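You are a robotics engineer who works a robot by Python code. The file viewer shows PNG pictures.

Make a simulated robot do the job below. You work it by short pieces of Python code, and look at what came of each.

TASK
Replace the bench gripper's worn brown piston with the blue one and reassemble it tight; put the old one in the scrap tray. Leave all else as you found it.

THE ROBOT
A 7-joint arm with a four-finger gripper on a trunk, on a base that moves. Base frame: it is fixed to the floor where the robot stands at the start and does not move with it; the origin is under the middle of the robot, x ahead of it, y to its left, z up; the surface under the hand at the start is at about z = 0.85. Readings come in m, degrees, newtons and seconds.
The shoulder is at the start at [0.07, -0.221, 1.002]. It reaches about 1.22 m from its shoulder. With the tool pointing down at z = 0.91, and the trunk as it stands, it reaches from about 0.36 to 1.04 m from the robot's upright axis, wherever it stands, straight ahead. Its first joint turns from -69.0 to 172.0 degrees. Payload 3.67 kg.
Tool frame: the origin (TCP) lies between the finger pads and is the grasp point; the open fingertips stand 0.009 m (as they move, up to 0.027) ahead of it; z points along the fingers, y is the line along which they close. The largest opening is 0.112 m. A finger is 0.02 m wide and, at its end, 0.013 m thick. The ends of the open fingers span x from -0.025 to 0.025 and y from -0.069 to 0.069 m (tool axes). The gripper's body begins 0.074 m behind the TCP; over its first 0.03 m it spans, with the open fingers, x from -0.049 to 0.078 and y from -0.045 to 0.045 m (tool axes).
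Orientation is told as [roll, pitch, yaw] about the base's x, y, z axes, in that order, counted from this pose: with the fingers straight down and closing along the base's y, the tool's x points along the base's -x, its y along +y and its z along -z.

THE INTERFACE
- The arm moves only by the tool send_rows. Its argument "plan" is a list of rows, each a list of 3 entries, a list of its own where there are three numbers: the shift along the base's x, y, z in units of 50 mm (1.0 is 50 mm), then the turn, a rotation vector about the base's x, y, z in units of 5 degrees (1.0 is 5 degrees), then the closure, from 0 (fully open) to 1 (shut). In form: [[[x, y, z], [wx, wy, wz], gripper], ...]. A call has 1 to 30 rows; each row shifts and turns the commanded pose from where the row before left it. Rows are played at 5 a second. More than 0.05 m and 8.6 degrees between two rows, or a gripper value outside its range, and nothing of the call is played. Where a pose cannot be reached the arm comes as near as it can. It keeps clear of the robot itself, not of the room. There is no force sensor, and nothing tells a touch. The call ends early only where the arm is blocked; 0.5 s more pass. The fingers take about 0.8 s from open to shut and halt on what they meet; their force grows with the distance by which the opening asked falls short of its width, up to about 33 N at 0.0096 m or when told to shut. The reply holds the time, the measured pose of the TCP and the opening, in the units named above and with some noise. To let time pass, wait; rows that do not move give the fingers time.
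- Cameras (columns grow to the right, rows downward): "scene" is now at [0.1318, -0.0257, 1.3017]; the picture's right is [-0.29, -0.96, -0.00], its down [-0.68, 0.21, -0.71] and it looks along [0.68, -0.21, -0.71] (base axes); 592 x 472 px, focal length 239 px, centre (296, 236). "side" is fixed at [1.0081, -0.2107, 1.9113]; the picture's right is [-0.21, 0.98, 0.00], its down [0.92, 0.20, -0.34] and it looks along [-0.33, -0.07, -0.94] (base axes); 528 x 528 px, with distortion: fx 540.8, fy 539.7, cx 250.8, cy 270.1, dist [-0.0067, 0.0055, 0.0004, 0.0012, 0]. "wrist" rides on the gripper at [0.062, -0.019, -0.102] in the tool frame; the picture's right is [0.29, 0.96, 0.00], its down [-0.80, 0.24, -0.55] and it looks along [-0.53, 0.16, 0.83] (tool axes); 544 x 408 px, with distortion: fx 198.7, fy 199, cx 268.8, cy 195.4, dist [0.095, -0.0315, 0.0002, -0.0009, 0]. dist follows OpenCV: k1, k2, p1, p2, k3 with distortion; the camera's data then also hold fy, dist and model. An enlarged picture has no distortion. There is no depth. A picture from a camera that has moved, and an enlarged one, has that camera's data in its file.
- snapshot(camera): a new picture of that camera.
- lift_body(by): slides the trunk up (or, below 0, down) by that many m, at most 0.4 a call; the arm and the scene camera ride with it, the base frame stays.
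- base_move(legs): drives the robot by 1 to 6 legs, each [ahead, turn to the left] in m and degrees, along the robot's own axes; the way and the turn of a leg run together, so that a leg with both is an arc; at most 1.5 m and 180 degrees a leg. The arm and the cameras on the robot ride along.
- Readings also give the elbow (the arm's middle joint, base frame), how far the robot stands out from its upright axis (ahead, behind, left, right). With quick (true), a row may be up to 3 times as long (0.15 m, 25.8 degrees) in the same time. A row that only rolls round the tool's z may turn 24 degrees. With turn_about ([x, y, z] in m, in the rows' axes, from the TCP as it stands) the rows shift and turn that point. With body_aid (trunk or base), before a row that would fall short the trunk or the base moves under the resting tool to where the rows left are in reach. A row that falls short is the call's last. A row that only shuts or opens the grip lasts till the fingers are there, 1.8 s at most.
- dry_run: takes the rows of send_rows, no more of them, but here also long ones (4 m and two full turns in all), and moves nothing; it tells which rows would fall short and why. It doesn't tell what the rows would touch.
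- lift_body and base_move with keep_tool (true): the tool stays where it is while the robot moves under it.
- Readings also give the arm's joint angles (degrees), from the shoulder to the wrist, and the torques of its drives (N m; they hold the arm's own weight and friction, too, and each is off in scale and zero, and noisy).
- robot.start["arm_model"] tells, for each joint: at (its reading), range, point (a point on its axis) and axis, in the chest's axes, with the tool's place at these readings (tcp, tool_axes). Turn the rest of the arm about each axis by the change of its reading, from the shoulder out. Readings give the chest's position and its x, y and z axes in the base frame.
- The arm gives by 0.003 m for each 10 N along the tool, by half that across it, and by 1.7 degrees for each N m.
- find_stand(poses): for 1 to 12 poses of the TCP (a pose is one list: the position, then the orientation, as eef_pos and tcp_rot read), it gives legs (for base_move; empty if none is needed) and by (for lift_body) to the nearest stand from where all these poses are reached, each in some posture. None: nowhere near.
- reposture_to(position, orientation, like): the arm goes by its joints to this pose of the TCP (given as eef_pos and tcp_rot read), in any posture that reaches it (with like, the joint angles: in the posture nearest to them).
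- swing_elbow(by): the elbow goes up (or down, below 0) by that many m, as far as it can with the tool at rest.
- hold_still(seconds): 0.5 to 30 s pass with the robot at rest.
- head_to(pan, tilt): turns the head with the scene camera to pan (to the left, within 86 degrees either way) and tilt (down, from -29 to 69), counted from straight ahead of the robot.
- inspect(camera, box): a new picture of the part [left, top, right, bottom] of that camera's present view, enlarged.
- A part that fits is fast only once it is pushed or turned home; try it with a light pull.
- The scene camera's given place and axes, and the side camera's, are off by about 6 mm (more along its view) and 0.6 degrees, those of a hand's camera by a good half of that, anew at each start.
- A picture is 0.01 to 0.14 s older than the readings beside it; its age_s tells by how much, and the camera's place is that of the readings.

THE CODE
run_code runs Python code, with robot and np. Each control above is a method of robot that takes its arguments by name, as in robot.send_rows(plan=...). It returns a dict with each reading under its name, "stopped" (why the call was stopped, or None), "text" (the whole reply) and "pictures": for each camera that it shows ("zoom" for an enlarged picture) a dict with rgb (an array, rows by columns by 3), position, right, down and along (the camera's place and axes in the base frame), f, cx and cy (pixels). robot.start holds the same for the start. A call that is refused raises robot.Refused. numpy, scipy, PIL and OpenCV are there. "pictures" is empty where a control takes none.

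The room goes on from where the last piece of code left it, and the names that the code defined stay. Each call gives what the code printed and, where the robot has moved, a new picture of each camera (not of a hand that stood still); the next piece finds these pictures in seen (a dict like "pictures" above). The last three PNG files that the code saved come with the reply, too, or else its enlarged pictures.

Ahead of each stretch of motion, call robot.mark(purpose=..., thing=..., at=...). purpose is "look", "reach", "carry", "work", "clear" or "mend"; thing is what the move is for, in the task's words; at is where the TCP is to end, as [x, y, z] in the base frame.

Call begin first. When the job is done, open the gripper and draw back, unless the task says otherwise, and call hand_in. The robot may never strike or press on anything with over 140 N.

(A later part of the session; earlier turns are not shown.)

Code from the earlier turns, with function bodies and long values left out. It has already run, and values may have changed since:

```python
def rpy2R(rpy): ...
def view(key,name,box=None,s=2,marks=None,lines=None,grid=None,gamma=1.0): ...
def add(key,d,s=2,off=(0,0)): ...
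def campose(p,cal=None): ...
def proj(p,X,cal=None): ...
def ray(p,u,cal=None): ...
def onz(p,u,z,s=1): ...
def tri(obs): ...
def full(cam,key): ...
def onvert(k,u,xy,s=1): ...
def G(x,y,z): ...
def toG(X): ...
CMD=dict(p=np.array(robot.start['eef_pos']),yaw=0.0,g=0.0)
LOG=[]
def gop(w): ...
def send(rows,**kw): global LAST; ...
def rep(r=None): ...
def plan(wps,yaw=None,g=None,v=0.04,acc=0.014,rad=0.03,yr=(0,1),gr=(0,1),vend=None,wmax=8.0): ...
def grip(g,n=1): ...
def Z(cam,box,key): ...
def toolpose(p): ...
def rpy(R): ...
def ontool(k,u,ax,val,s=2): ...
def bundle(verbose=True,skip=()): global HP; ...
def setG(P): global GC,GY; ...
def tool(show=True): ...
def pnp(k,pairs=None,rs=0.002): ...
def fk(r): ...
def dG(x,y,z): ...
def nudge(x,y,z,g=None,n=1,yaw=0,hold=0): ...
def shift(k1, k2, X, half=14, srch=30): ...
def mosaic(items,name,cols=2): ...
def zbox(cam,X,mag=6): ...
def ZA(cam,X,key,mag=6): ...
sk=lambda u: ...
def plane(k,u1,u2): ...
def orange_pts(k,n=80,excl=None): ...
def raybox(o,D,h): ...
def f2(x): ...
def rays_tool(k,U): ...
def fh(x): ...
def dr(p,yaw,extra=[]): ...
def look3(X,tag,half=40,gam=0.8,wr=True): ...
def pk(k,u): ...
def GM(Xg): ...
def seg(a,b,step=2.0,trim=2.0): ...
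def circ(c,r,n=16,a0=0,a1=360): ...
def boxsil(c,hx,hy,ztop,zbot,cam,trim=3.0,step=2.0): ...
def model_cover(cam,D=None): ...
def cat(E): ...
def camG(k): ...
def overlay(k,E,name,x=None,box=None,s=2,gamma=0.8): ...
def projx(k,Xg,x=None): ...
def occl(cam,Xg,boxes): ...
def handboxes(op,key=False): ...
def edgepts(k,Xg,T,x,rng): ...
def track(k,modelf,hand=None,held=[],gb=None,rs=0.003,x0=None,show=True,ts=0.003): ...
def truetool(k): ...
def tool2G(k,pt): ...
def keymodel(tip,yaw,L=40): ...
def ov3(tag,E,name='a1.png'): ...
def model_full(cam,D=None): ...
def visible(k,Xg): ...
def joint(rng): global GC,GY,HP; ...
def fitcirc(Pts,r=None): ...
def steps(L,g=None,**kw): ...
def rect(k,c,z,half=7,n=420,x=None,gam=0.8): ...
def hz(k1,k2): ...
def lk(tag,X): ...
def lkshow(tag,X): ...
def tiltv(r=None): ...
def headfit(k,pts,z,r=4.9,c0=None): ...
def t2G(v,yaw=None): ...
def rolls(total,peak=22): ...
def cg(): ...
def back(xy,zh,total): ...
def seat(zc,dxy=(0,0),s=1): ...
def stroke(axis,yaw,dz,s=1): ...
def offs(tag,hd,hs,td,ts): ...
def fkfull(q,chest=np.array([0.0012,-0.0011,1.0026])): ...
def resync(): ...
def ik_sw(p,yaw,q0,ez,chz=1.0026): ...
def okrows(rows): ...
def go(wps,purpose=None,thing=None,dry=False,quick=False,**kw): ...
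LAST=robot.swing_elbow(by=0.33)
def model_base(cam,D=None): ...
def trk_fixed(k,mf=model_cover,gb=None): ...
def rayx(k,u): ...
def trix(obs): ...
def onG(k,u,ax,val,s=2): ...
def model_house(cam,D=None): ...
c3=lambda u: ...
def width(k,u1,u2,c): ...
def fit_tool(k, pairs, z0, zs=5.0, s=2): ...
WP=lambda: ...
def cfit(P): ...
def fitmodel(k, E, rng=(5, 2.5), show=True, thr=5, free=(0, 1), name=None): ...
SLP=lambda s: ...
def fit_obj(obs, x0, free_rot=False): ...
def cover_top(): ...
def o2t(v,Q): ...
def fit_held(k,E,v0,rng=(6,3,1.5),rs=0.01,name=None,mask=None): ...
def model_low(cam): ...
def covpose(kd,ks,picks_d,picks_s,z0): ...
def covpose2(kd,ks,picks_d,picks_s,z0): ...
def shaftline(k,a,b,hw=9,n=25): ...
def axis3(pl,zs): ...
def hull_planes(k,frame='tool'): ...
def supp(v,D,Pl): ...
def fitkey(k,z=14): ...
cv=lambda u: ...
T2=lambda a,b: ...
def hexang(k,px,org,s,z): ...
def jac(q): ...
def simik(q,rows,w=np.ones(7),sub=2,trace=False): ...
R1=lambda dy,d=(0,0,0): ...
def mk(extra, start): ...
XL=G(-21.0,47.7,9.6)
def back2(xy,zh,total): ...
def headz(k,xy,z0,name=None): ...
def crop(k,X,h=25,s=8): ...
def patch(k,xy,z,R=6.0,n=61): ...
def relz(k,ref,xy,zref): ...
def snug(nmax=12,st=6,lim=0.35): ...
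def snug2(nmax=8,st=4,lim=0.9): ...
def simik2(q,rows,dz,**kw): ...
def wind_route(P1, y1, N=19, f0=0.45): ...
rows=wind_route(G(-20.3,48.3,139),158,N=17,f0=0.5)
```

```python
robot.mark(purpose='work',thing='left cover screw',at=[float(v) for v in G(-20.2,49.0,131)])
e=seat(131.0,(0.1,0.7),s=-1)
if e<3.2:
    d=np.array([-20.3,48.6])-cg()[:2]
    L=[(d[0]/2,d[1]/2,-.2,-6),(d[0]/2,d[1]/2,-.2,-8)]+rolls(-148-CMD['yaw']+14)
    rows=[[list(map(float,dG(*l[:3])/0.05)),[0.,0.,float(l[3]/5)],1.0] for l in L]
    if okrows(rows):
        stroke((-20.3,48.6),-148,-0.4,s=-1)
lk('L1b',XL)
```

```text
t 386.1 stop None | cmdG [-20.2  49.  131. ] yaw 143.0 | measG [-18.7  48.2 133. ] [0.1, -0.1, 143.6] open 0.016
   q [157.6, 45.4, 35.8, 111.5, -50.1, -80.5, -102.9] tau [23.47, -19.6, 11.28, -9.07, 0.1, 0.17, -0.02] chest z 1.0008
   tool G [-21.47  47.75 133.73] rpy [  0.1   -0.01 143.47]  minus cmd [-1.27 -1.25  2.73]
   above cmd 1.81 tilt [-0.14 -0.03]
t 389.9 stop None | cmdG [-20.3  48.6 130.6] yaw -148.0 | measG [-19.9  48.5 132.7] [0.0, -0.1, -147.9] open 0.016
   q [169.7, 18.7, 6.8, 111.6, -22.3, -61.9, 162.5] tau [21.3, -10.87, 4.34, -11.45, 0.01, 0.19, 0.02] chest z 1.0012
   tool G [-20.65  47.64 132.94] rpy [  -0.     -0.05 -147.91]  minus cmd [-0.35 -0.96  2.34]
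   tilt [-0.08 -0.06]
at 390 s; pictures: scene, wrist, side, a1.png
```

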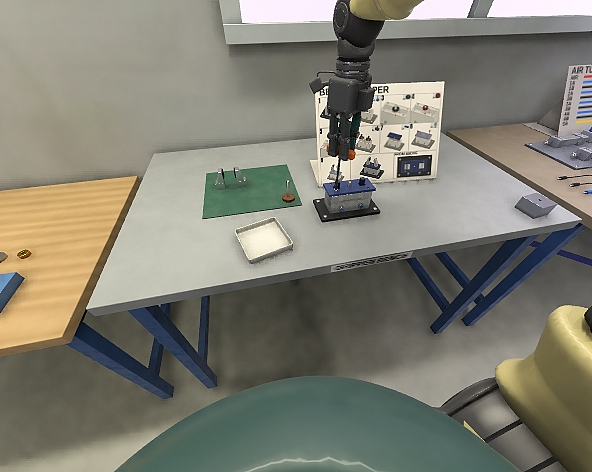

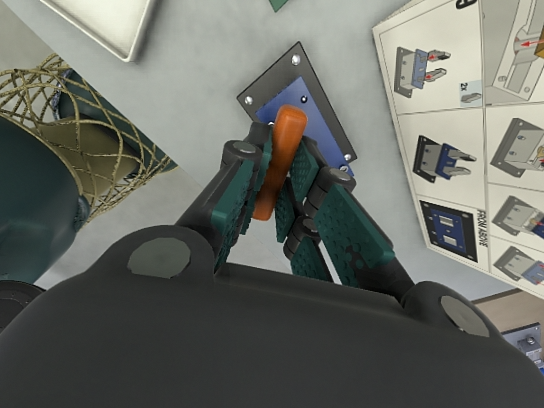

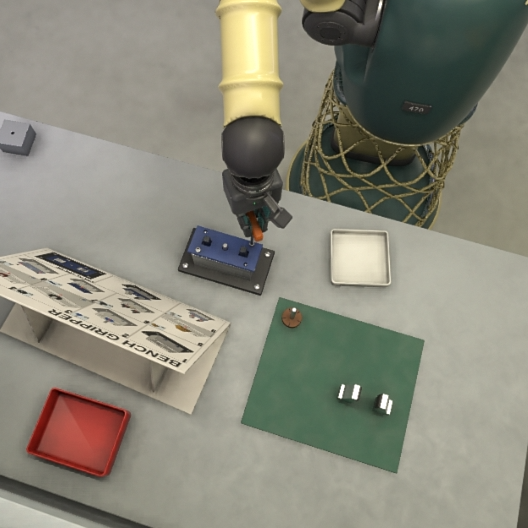

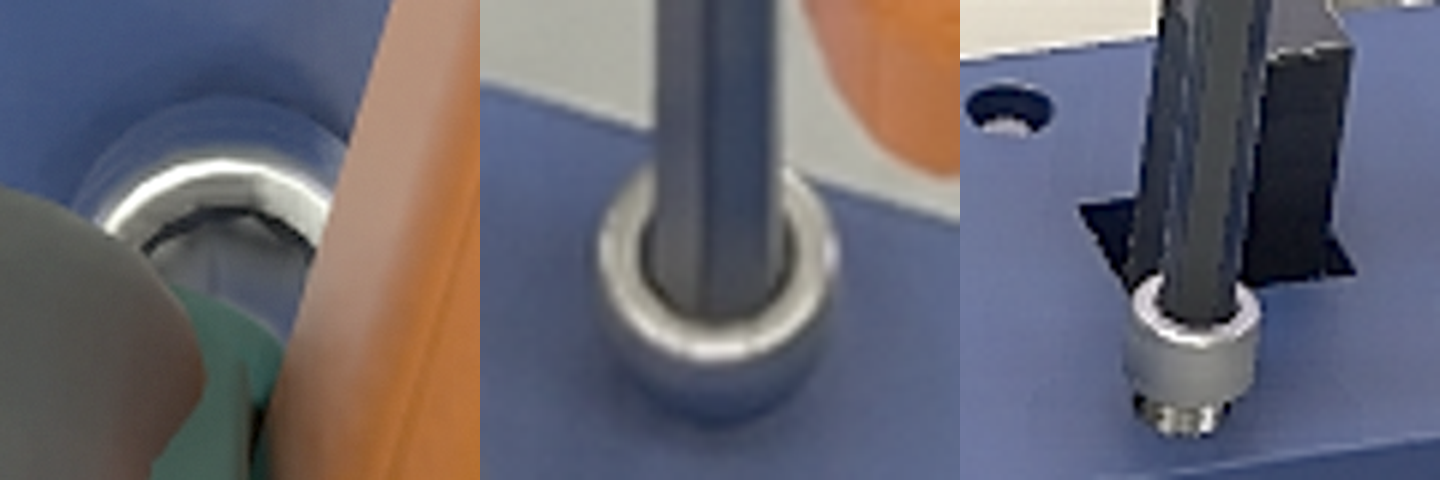

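```python
print(relz('dL1b','dL1',(-21.0,47.7),9.8))
back2((-20.1,49.0),136.0,306); tool(); lk('L2',XL)
```

```text
(np.float64(8.9), np.float64(0.973))
t 394.4 stop None | cmdG [-20.1  49.  136. ] yaw 158.0 | measG [-18.6  47.  137.5] [-0.1, -0.3, 158.6] open 0.016
   q [138.4, 56.0, 63.6, 111.2, -60.8, -95.2, -108.2] tau [28.75, -19.09, 15.71, -7.76, 0.07, -0.08, 0.01] chest z 1.0011
   tool G [-20.94  46.47 139.33] rpy [ -0.08  -0.16 158.52]  minus cmd [-0.84 -2.53  3.33]
at 394 s; pictures: scene, wrist, side, a1.png
```

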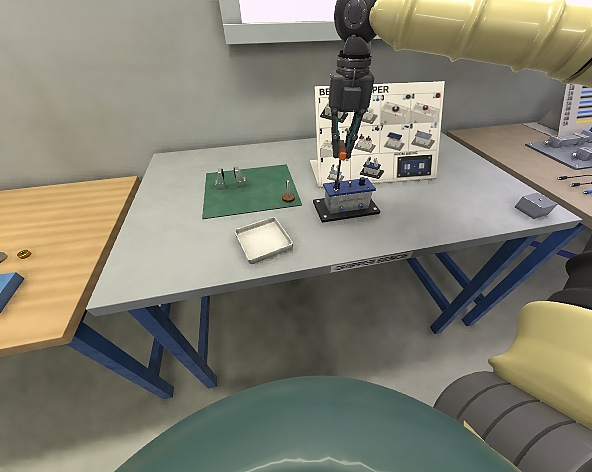

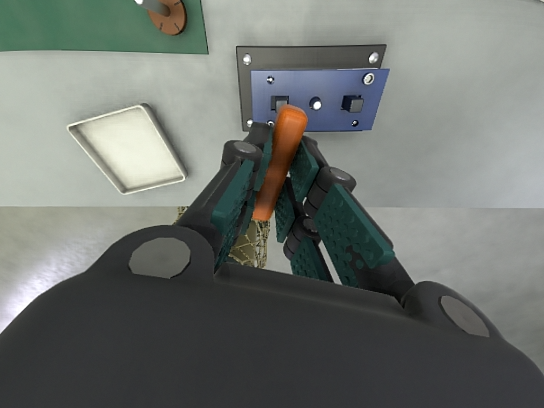

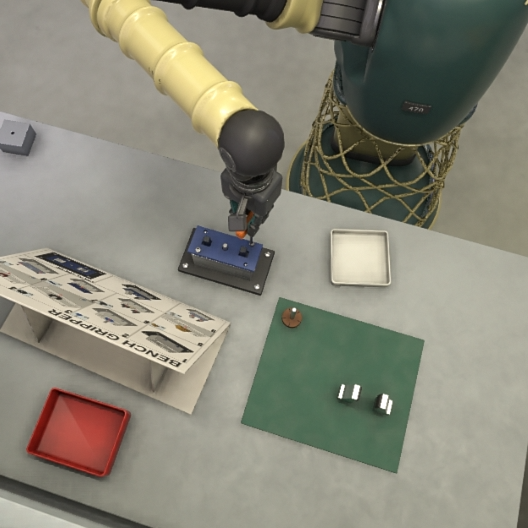

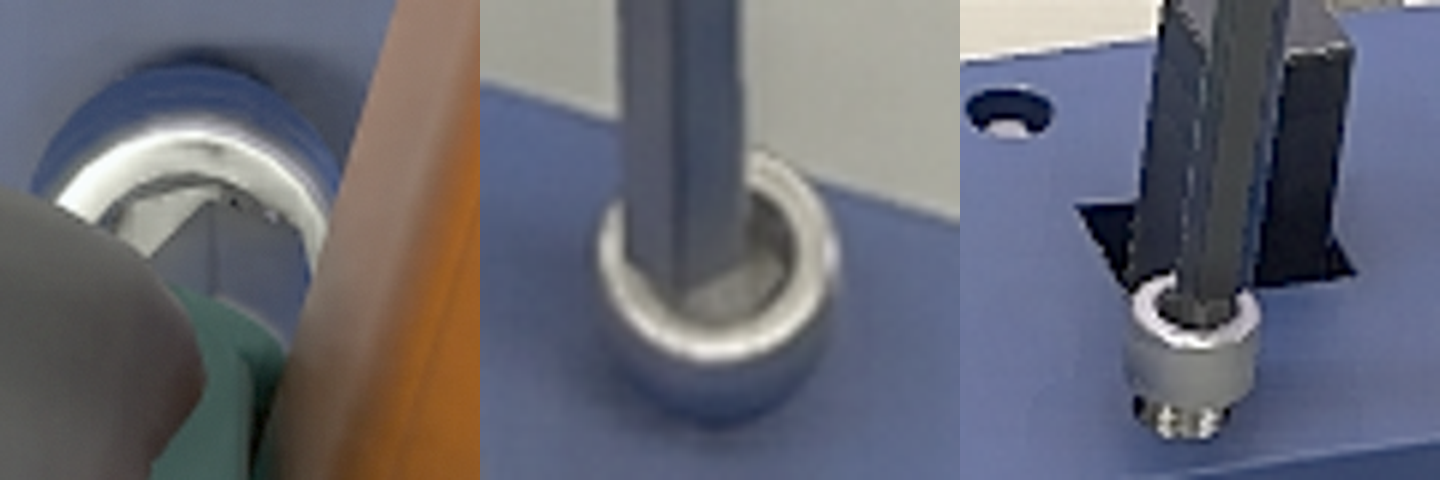

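```python
m=offs('L2',(718,246),(1196,306),(686,248),(1217,288))
def seatstroke(zc,dxy,axis,yaw,tag):
    e=seat(zc,dxy,s=-1)
    if e<3.2:
        d=np.array(axis)-cg()[:2]
        L=[(d[0]/2,d[1]/2,-.2,-6),(d[0]/2,d[1]/2,-.2,-8)]+rolls(yaw-CMD['yaw']+14)
        rows=[[list(map(float,dG(*l[:3])/0.05)),[0.,0.,float(l[3]/5)],1.0] for l in L]
        if okrows(rows):
            stroke(axis,yaw,-0.4,s=-1)
    lk(tag,XL)
```

```text
head [-20.9792  47.774    9.0806] tip [-20.2844  46.3419   9.9472] move [-0.6948  1.4321 -0.8667]
at 394 s; pictures: none, as the robot has not moved
```

```python
steps([(-0.5,1.4,0,0),(0,0,0,0)])
seatstroke(130.3,(0,0),(-20.5,49.0),-148,'L2b')
print(relz('dL2b','dL1',(-21.0,47.7),9.8))
```

```text
t 394.9 stop None | cmdG [-20.6  50.4 136. ] yaw 158.0 | measG [-19.5  48.2 138.7] [-0.1, -0.3, 158.5] open 0.016
   q [138.3, 55.9, 63.6, 111.3, -60.7, -95.1, -107.9] tau [29.21, -18.49, 15.58, -7.67, 0.06, 0.03, -0.08] chest z 1.0011
t 396.5 stop None | cmdG [-20.6  50.4 130.3] yaw 143.0 | measG [-19.4  50.5 132.7] [0.0, -0.1, 143.5] open 0.016
   q [140.1, 55.4, 60.8, 111.7, -60.4, -93.5, -93.6] tau [27.09, -20.09, 13.93, -7.11, 0.11, 0.23, 0.0] chest z 1.0011
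   tool G [-21.99  47.69 133.31] rpy [ -0.01  -0.02 143.54]  minus cmd [-1.39 -2.71  3.01]
   above cmd 2.15 tilt [-0.09  0.05]
t 400.4 stop None | cmdG [-20.5  49.  129.9] yaw -148.0 | measG [-18.3  48.5 131.2] [-0.2, -0.2, -147.4] open 0.016
   q [169.1, 21.9, 9.4, 111.4, -25.9, -63.4, 165.3] tau [24.22, -11.46, 5.59, -13.86, -0.73, 0.24, -0.06] chest z 1.0012
   tool G [-20.38  47.26 133.11] rpy [  -0.25   -0.28 -147.42]  minus cmd [ 0.12 -1.74  3.21]
   tilt [-0.28  0.04]
(np.float64(8.1), np.float64(0.979))
at 400 s; pictures: scene, wrist, side, a1.png
```

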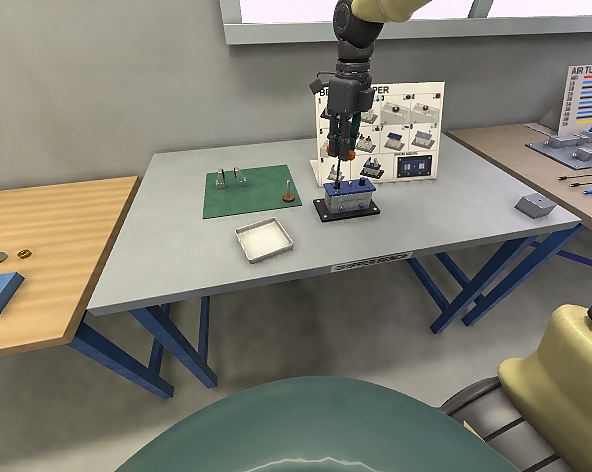

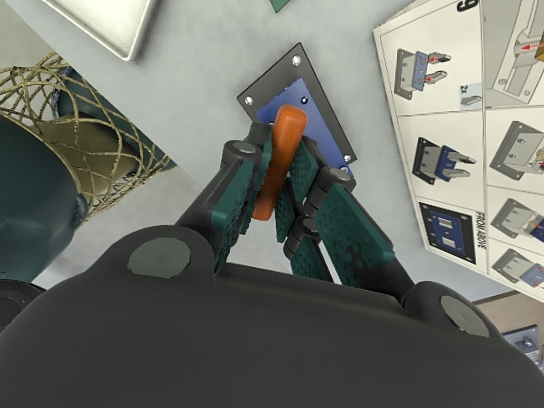

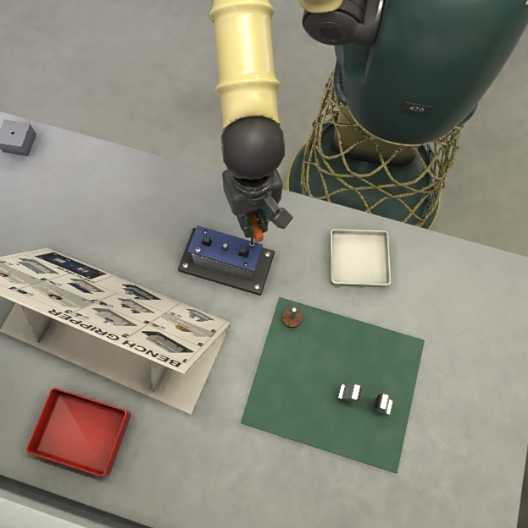

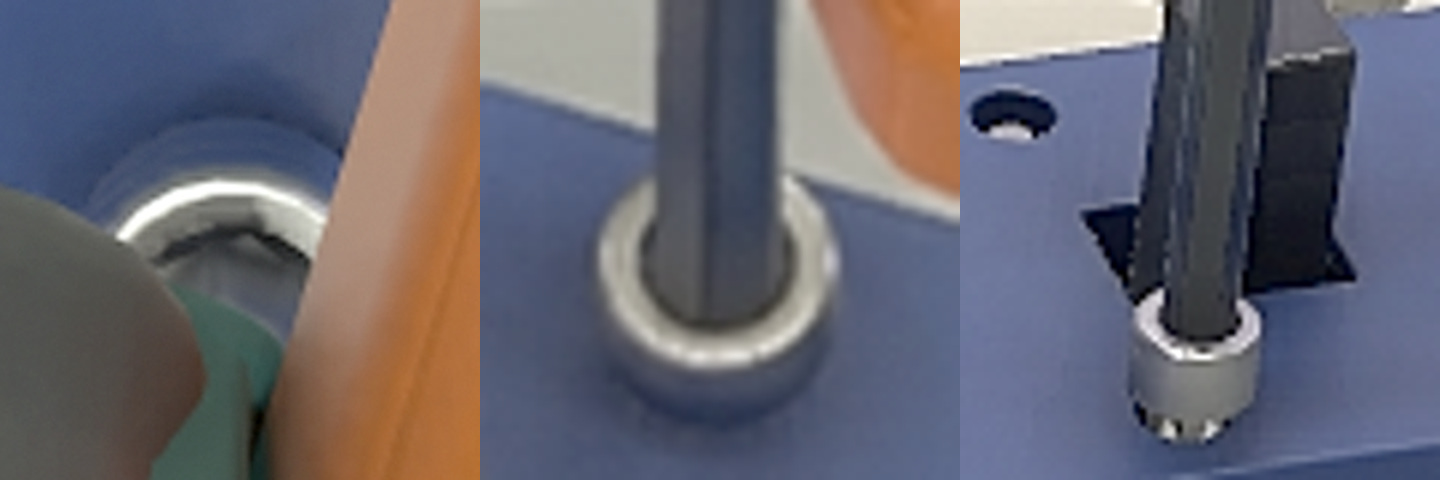

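```python
back2((-20.6,50.4),134.8,306); tool(); lk('L3',XL)
```

```text
t 405.4 stop None | cmdG [-20.6  50.4 134.8] yaw 158.0 | measG [-19.6  50.9 135.9] [0.0, -0.3, 158.4] open 0.016
   q [140.2, 55.3, 61.0, 111.6, -60.0, -93.7, -108.3] tau [29.42, -19.39, 15.42, -8.0, 0.06, -0.04, -0.01] chest z 1.0015
   tool G [-22.73  50.18 136.02] rpy [ -0.13  -0.17 158.38]  minus cmd [-2.13 -0.22  1.22]
at 405 s; pictures: scene, wrist, side, a1.png
```

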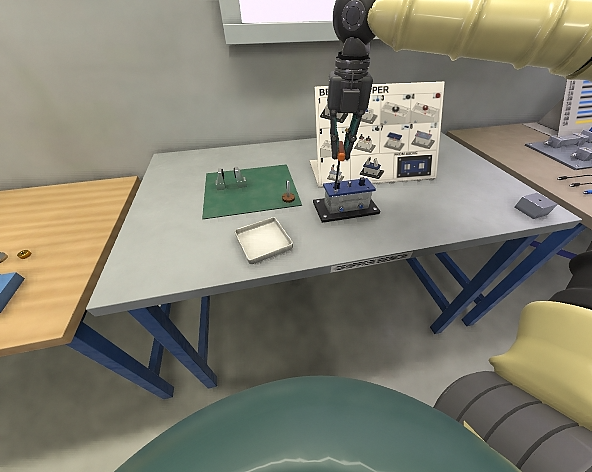

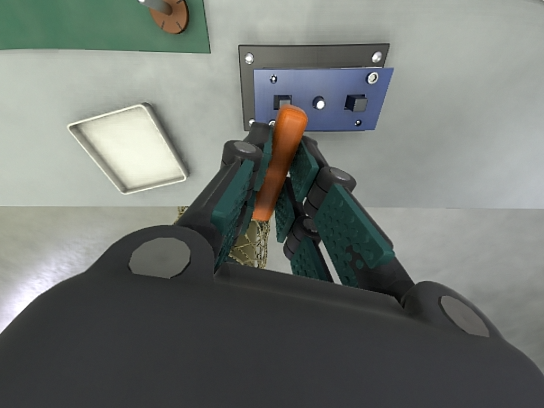

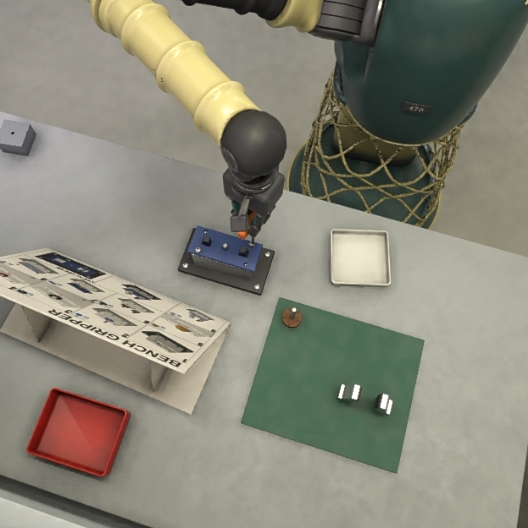

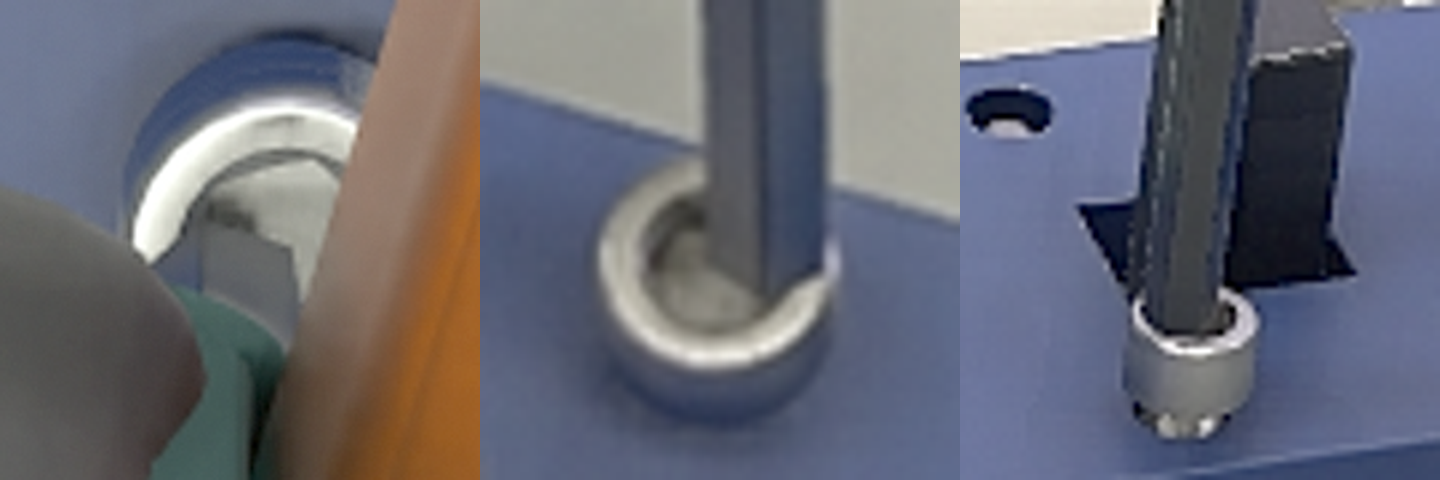

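```python
m=offs('L3',(718,254),(1196,315),(767,255),(1184,312))
for c,r in LOG[-12:]:
    print(r['t'],np.round(toG(c['p']),1),round(c['yaw']),np.round(toG(r['eef_pos']),1),r['joint angles'],r['joint torques'])
```

```text
head [-20.9789  47.7146   8.3095] tip [-21.3806  49.3016   9.005 ] move [ 0.4017 -1.587  -0.6955]
377.1 [ 22.  -48.  127.6] -164 [ 23.  -48.2 131.1] [156.4, -14.4, -33.6, 104.7, 27.1, -65.0, 122.2] [30.69, 0.85, -10.44, -15.16, 0.07, 1.13, 0.79]
377.7 [ 22.  -48.  127.6] -170 [ 22.8 -48.3 131.2] [157.3, -13.3, -32.2, 104.8, 25.3, -64.2, 129.4] [31.61, -0.26, -10.3, -16.09, 0.17, 1.12, 0.84]
378.3 [ 22.  -48.  127.6] -176 [ 22.6 -48.3 131.2] [156.6, -14.4, -33.5, 104.8, 27.0, -64.7, 133.8] [31.61, 1.14, -11.76, -15.04, -0.29, 1.13, 0.97]
379.1 [ 22.  -48.  129.1] -172 [ 24.  -47.5 129.9] [156.7, -14.0, -33.1, 104.6, 26.4, -64.8, 132.3] [32.52, -1.32, -9.34, -15.71, -0.2, 0.26, -0.03]
384.5 [-20.3  48.3 139. ] 158 [-18.7  47.2 139.7] [156.1, 47.3, 39.1, 111.2, -51.3, -82.9, -116.2] [26.63, -20.25, 13.84, -10.1, -0.08, 0.02, -0.08]
386.1 [-20.2  49.  131. ] 143 [-18.7  48.2 133. ] [157.6, 45.4, 35.8, 111.5, -50.1, -80.5, -102.9] [23.47, -19.6, 11.28, -9.07, 0.1, 0.17, -0.02]
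389.9 [-20.3  48.6 130.6] -148 [-19.9  48.5 132.7] [169.7, 18.7, 6.8, 111.6, -22.3, -61.9, 162.5] [21.3, -10.87, 4.34, -11.45, 0.01, 0.19, 0.02]
394.4 [-20.1  49.  136. ] 158 [-18.6  47.  137.5] [138.4, 56.0, 63.6, 111.2, -60.8, -95.2, -108.2] [28.75, -19.09, 15.71, -7.76, 0.07, -0.08, 0.01]
394.9 [-20.6  50.4 136. ] 158 [-19.5  48.2 138.7] [138.3, 55.9, 63.6, 111.3, -60.7, -95.1, -107.9] [29.21, -18.49, 15.58, -7.67, 0.06, 0.03, -0.08]
396.5 [-20.6  50.4 130.3] 143 [-19.4  50.5 132.7] [140.1, 55.4, 60.8, 111.7, -60.4, -93.5, -93.6] [27.09, -20.09, 13.93, -7.11, 0.11, 0.23, 0.0]
400.4 [-20.5  49.  129.9] -148 [-18.3  48.5 131.2] [169.1, 21.9, 9.4, 111.4, -25.9, -63.4, 165.3] [24.22, -11.46, 5.59, -13.86, -0.73, 0.24, -0.06]
405.4 [-20.6  50.4 134.8] 158 [-19.6  50.9 135.9] [140.2, 55.3, 61.0, 111.6, -60.0, -93.7, -108.3] [29.42, -19.39, 15.42, -8.0, 0.06, -0.04, -0.01]
at 405 s; pictures: none, as the robot has not moved
```

```python
steps([(0.5,-1.9,0.3,0),(0,0,0,0)])
seatstroke(129.4,(0,0),(-20.4,48.7),-148,'L3b')
print(relz('dL3b','dL1',(-21.0,47.7),9.8))
```

```text
t 405.9 stop None | cmdG [-20.1  48.5 135.1] yaw 158.0 | measG [-19.5  47.6 137. ] [0.0, -0.3, 158.4] open 0.016
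   q [140.3, 55.5, 60.9, 111.4, -60.1, -93.9, -108.6] tau [28.5, -19.35, 15.76, -8.05, -0.11, 0.03, 0.01] chest z 1.0016
t 407.5 stop None | cmdG [-20.1  48.5 129.4] yaw 143.0 | measG [-19.6  48.3 131.6] [-0.2, -0.2, 143.6] open 0.016
   q [141.3, 55.2, 59.1, 111.8, -60.0, -92.6, -94.0] tau [27.02, -19.91, 13.44, -6.68, -0.07, -0.34, -0.11] chest z 1.0026
   tool G [-21.51  47.72 132.56] rpy [ -0.25  -0.05 143.62]  minus cmd [-1.41 -0.78  3.16]
   above cmd 2.12 tilt [-0.07  0.27]
t 411.4 stop None | cmdG [-20.4  48.7 129. ] yaw -148.0 | measG [-19.8  49.1 131.4] [-0.1, 0.4, -147.5] open 0.016
   q [169.7, 19.5, 7.3, 111.9, -23.1, -61.5, 163.0] tau [25.19, -11.49, 5.96, -13.76, -0.34, -0.82, 0.03] chest z 1.0022
   tool G [-21.04  49.24 131.36] rpy [  -0.08    0.56 -147.54]  minus cmd [-0.64  0.54  2.36]
   tilt [0.26 0.32]
(np.float64(7.3), np.float64(0.968))
at 411 s; pictures: scene, wrist, side, a1.png
```

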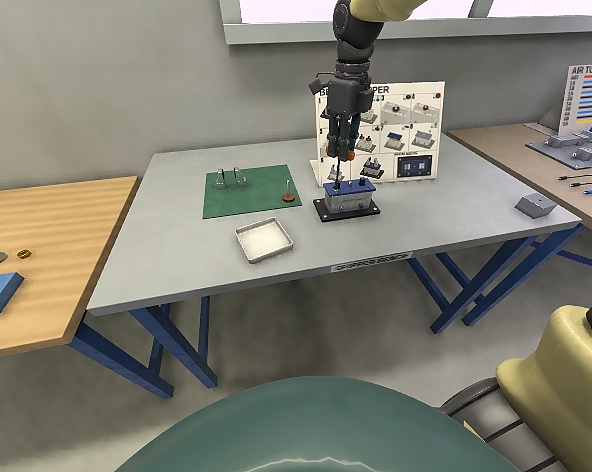

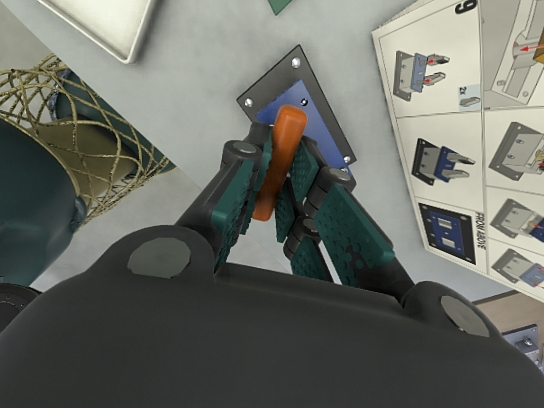

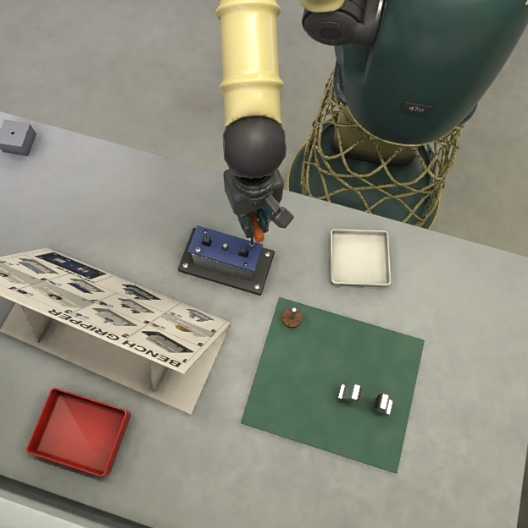

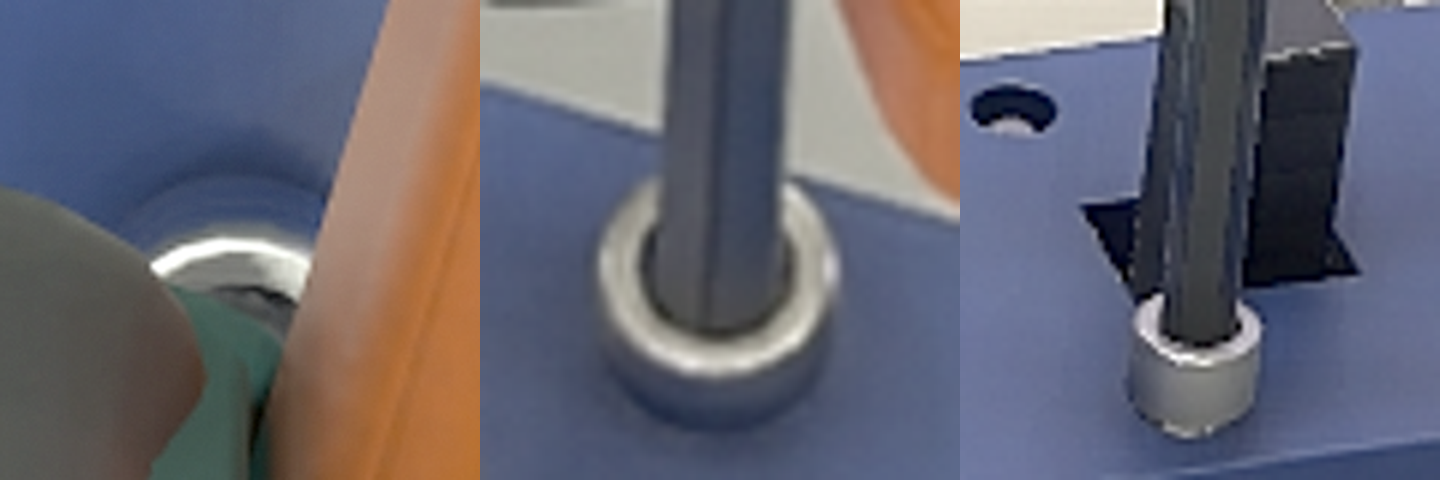

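```python
print([j['range'] for j in robot.start['arm_model']['joints']] if 'joints' in robot.start['arm_model'] else robot.start['arm_model'].keys())
back2((-20.3,49.0),134.2,306); tool(); lk('L4',XL)
```

```text
dict_keys(['at', 'range', 'point', 'axis', 'slides', 'tcp', 'tool_axes'])
t 415.9 stop None | cmdG [-20.3  49.  134.2] yaw 158.0 | measG [-18.5  50.2 136.1] [0.0, -0.1, 158.8] open 0.016
   q [138.7, 55.7, 63.0, 111.3, -60.7, -94.7, -108.4] tau [29.71, -18.04, 15.5, -7.49, -0.08, 0.08, 0.0] chest z 1.0008
   tool G [-20.41  49.07 136.55] rpy [  0.     0.03 158.7 ]  minus cmd [-0.11  0.07  2.35]
at 416 s; pictures: scene, wrist, side, a1.png
```

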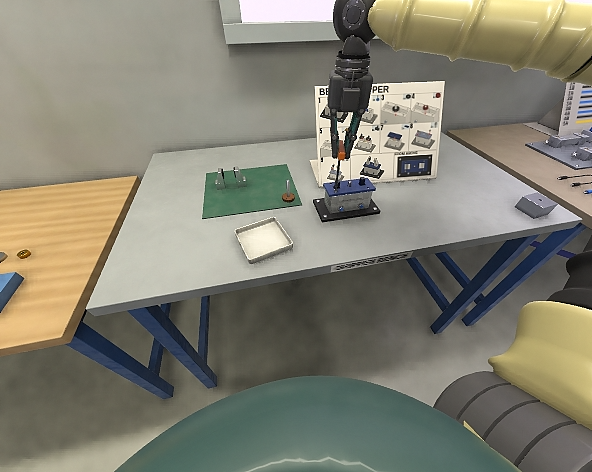

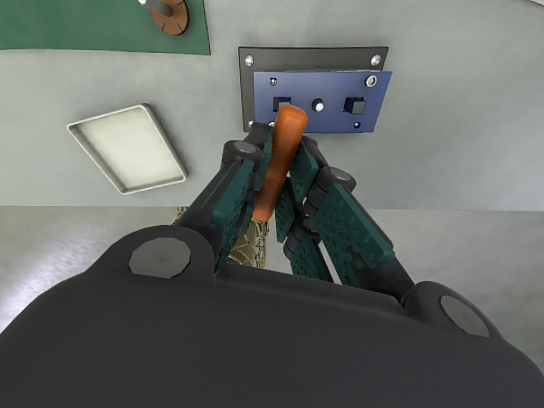

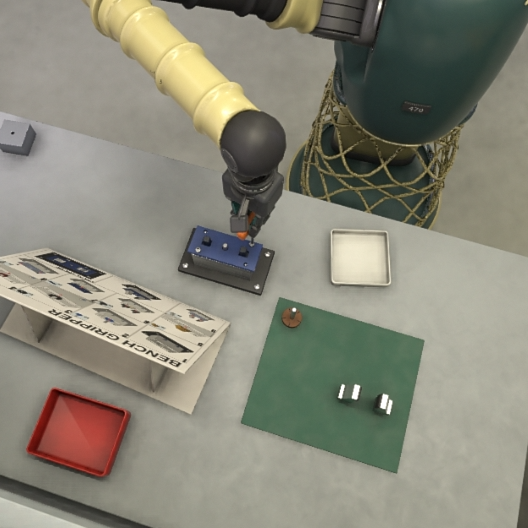

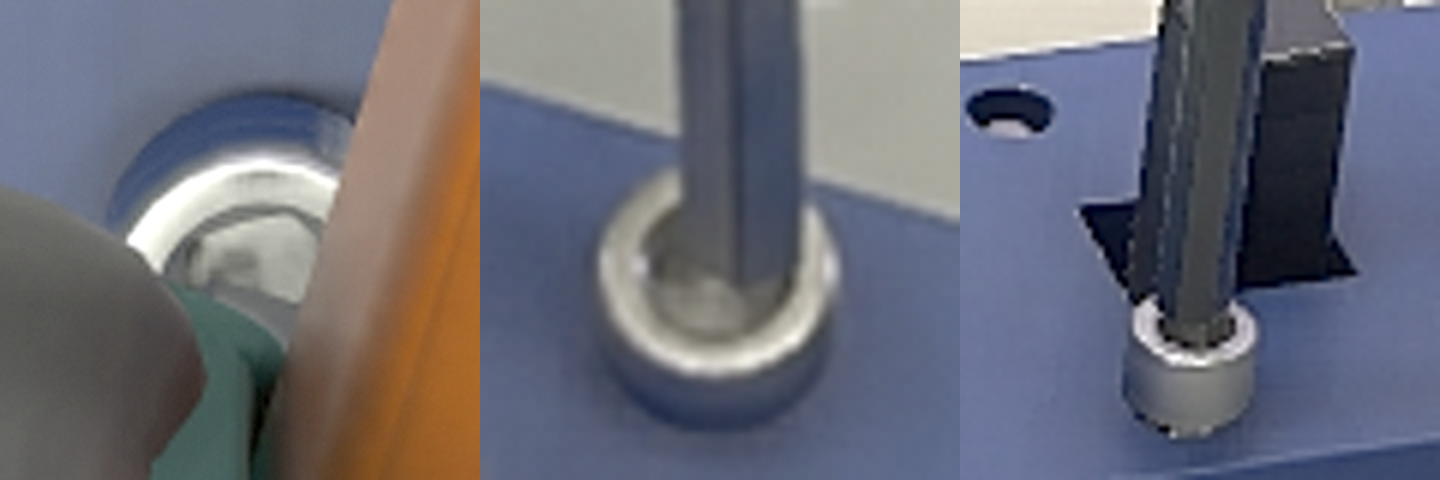

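```python
print(robot.start['arm_model']['range'])
m=offs('L4',(718,262),(1194,326),(741,243),(1197,306))
mosaic([('wL1',[180,130,360,310],480/180,0.7),('wL2',[180,130,360,310],480/180,0.7),('wL3',[180,130,360,310],480/180,0.7),('wL4',[180,130,360,310],480/180,0.7)],'a2.png',cols=4)
```

```text
[[-66.0, 170.0], [-23.0, 147.0], [-147.0, 147.0], [2.0, 144.0], [-164.0, 164.0], [-115.0, 115.0], [-172.0, 172.0]]
head [-21.0211  47.7638   7.3126] tip [-21.3992  48.2825   9.3494] move [ 0.3782 -0.5187 -2.0367]
at 416 s; pictures: a2.png
```

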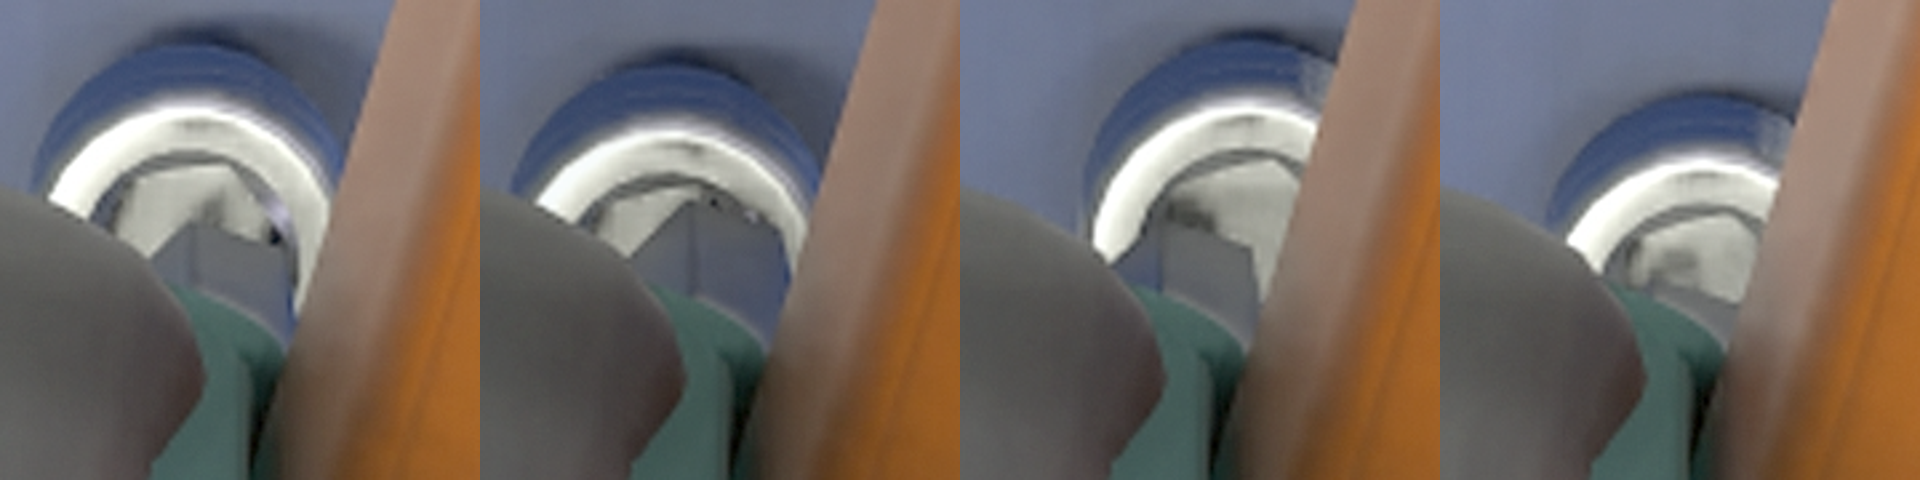

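```python
seatstroke(128.7,(0.3,-0.7),(-20.3,48.3),-152,'L4b')
print(relz('dL4b','dL1',(-21.0,47.7),9.8))
```

```text
t 417.4 stop None | cmdG [-20.   48.3 128.7] yaw 143.0 | measG [-18.9  48.2 130.8] [-0.3, 0.3, 143.8] open 0.016
   q [139.7, 55.8, 61.3, 111.9, -61.0, -93.4, -93.7] tau [27.87, -18.25, 14.46, -6.33, 0.76, -0.45, -0.2] chest z 1.0023
   tool G [-20.24  47.77 132.14] rpy [ -0.23   0.34 143.83]  minus cmd [-0.24 -0.53  3.44]
   above cmd 2.21 tilt [0.41 0.1 ]
t 421.3 stop None | cmdG [-20.3  48.3 128.3] yaw -152.0 | measG [-19.2  48.9 130.9] [0.0, 0.3, -151.7] open 0.016
   q [169.7, 19.5, 7.3, 112.0, -23.3, -61.5, 167.1] tau [24.49, -10.51, 4.37, -13.97, -0.7, -0.59, -0.04] chest z 1.002
   tool G [-20.4   47.98 131.44] rpy [   0.01    0.33 -151.57]  minus cmd [-0.1  -0.32  3.14]
   tilt [0.25 0.17]
(np.float64(6.5), np.float64(0.972))
at 421 s; pictures: scene, wrist, side, a1.png
```

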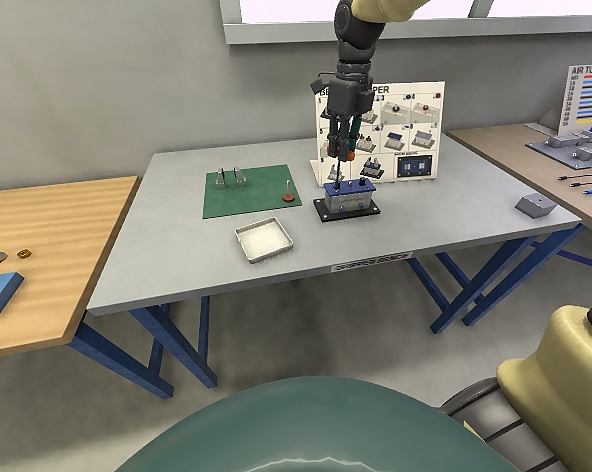

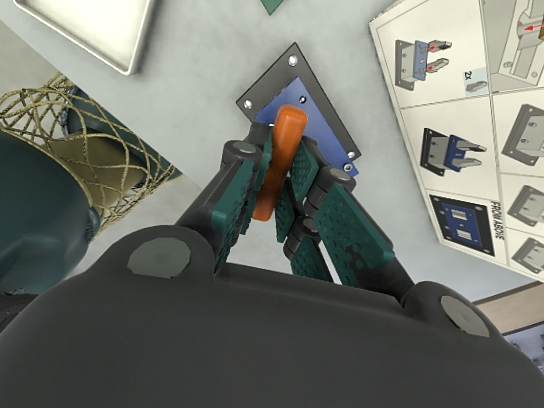

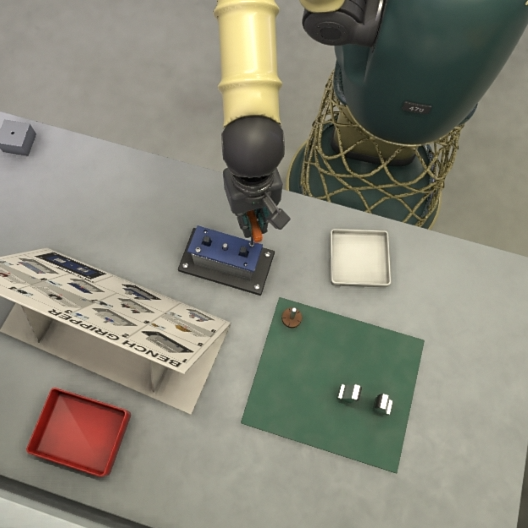

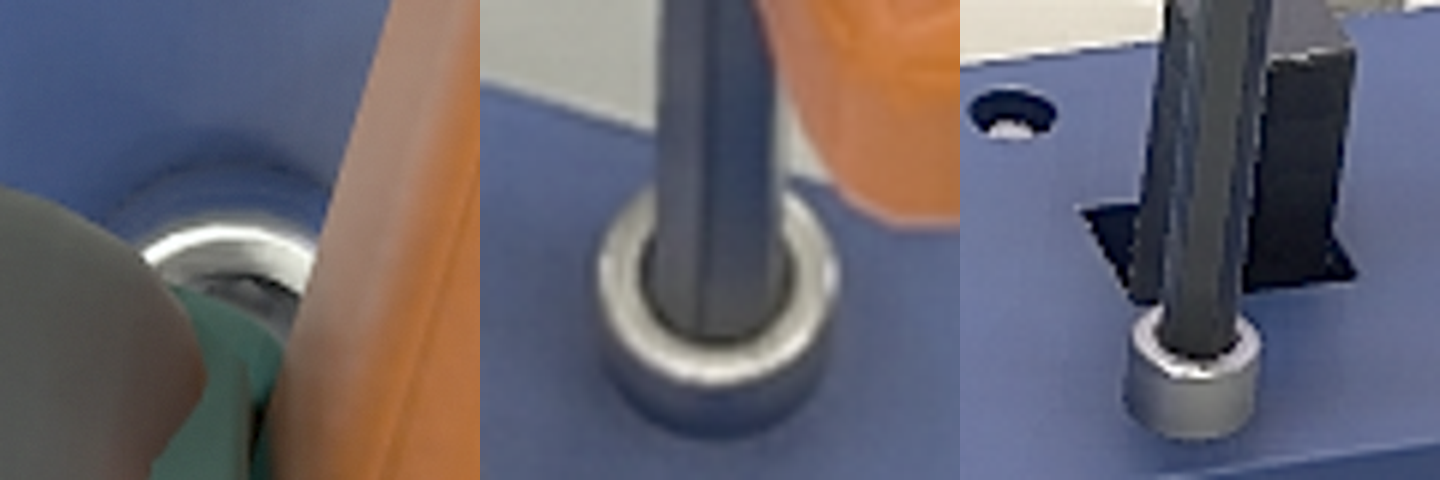

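```python
def back2rows(xy,zh,total):
    c=cg(); d=np.array(xy)-c[:2]; up=zh+1.5-c[2]; s=np.sign(total)
    L=[(0,0,up/2,0),(0,0,up/2,0),(0,0,0,0)]+rolls(total-s*12,23)+[(d[0]/2,d[1]/2,0,s*8),(d[0]/2,d[1]/2,-1.5,s*4),(0,0,0,0)]
    return [[list(map(float,dG(*l[:3])/0.05)),[0.,0.,float(l[3]/5)],1.0] for l in L]
rows=back2rows((-20.3,48.6),133.4,364); print(len(rows))
if okrows(rows):
    back2((-20.3,48.6),133.4,364); tool(); lk('L5',XL)
```

```text
24
t 426.3 stop None | cmdG [-20.3  48.6 133.4] yaw 212.0 | measG [-20.5  48.8 134.8] [-0.1, 0.0, -147.5] open 0.016
   q [133.5, 57.2, 69.7, 111.6, -62.6, -97.7, -160.4] tau [29.53, -17.68, 15.45, -7.39, 0.08, 0.03, -0.03] chest z 1.0019
   tool G [-23.02  46.96 135.9 ] rpy [  -0.15   -0.06 -147.52]  minus cmd [-2.72 -1.64  2.5 ]
at 426 s; pictures: scene, wrist, side, a1.png
```

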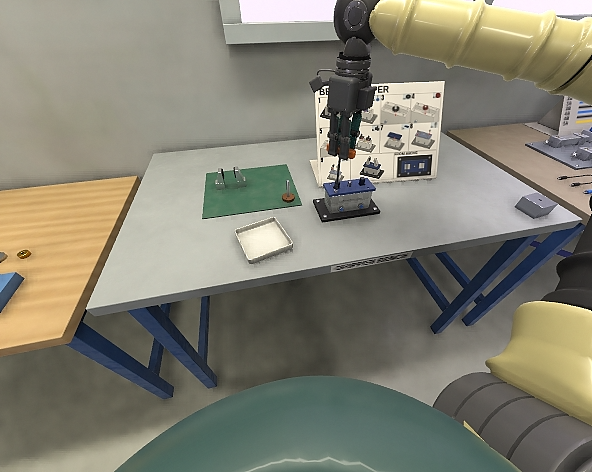

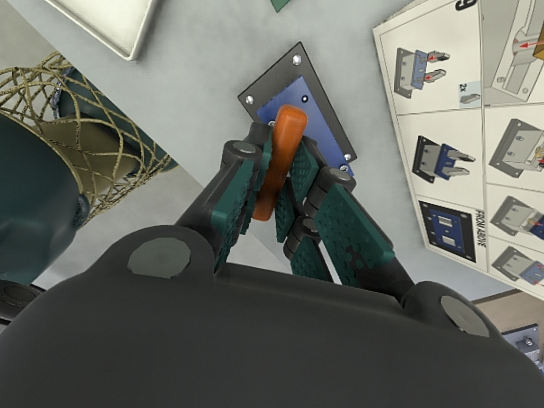

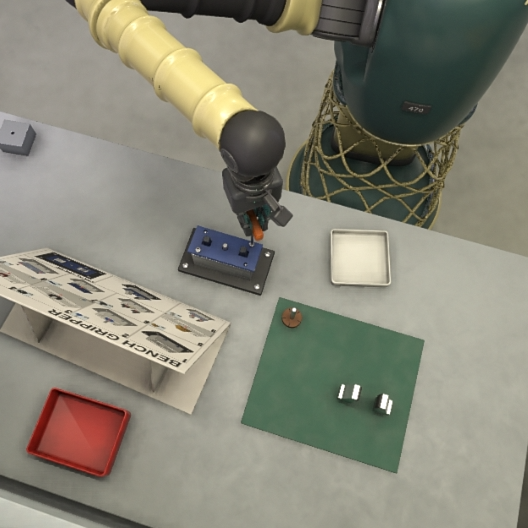

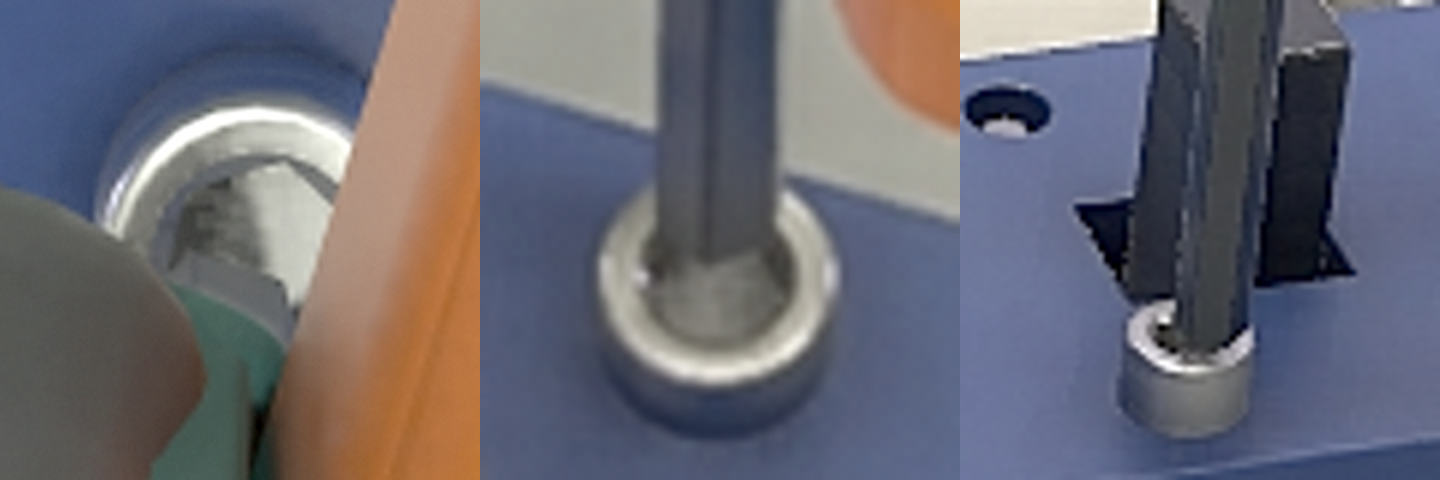

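```python
m=offs('L5',(718,268),(1189,332),(716,219),(1213,326))
```

```text
head [-20.9663  47.8871   6.7226] tip [-22.5375  47.0324   8.1059] move [ 1.5712  0.8547 -1.3833]
at 426 s; pictures: none, as the robot has not moved
```

```python
steps([(1.6,0.8,0,0),(0,0,0,0)])
seatstroke(127.9,(0,0),(-20.0,48.6),-62,'L5b')
print(relz('dL5b','dL1',(-21.0,47.7),9.8))
```

```text
t 426.7 stop None | cmdG [-18.7  49.4 133.4] yaw 212.0 | measG [-18.5  48.3 136.1] [-0.2, -0.1, -147.5] open 0.016
   q [133.4, 57.0, 69.6, 111.2, -62.6, -97.7, -160.6] tau [29.77, -17.64, 15.46, -7.21, -0.1, 0.04, 0.01] chest z 1.0019
t 428.3 stop None | cmdG [-18.7  49.4 127.9] yaw 197.0 | measG [-18.2  49.7 130.4] [0.2, 0.0, -162.3] open 0.016
   q [134.4, 56.8, 68.1, 111.7, -62.8, -96.8, -145.8] tau [29.19, -18.09, 15.1, -6.66, 0.24, 0.3, -0.05] chest z 1.0019
   tool G [-19.12  48.18 129.97] rpy [   0.2    -0.02 -162.3 ]  minus cmd [-0.42 -1.22  2.07]
   above cmd 1.73 tilt [ 0.08 -0.18]
t 431.6 stop None | cmdG [-20.   48.6 127.5] yaw -62.0 | measG [-18.9  48.2 129.8] [0.0, 0.3, -60.8] open 0.0166
   q [161.6, 40.9, 28.6, 111.9, -45.7, -75.5, 97.6] tau [25.76, -18.61, 10.89, -10.85, -0.12, -0.39, 0.26] chest z 1.0022
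   tool G [-20.16  47.32 130.08] rpy [  0.12   0.32 -60.92]  minus cmd [-0.16 -1.28  2.58]
   tilt [-0.17  0.25]
(np.float64(5.75), np.float64(0.946))
at 432 s; pictures: scene, wrist, side, a1.png
```

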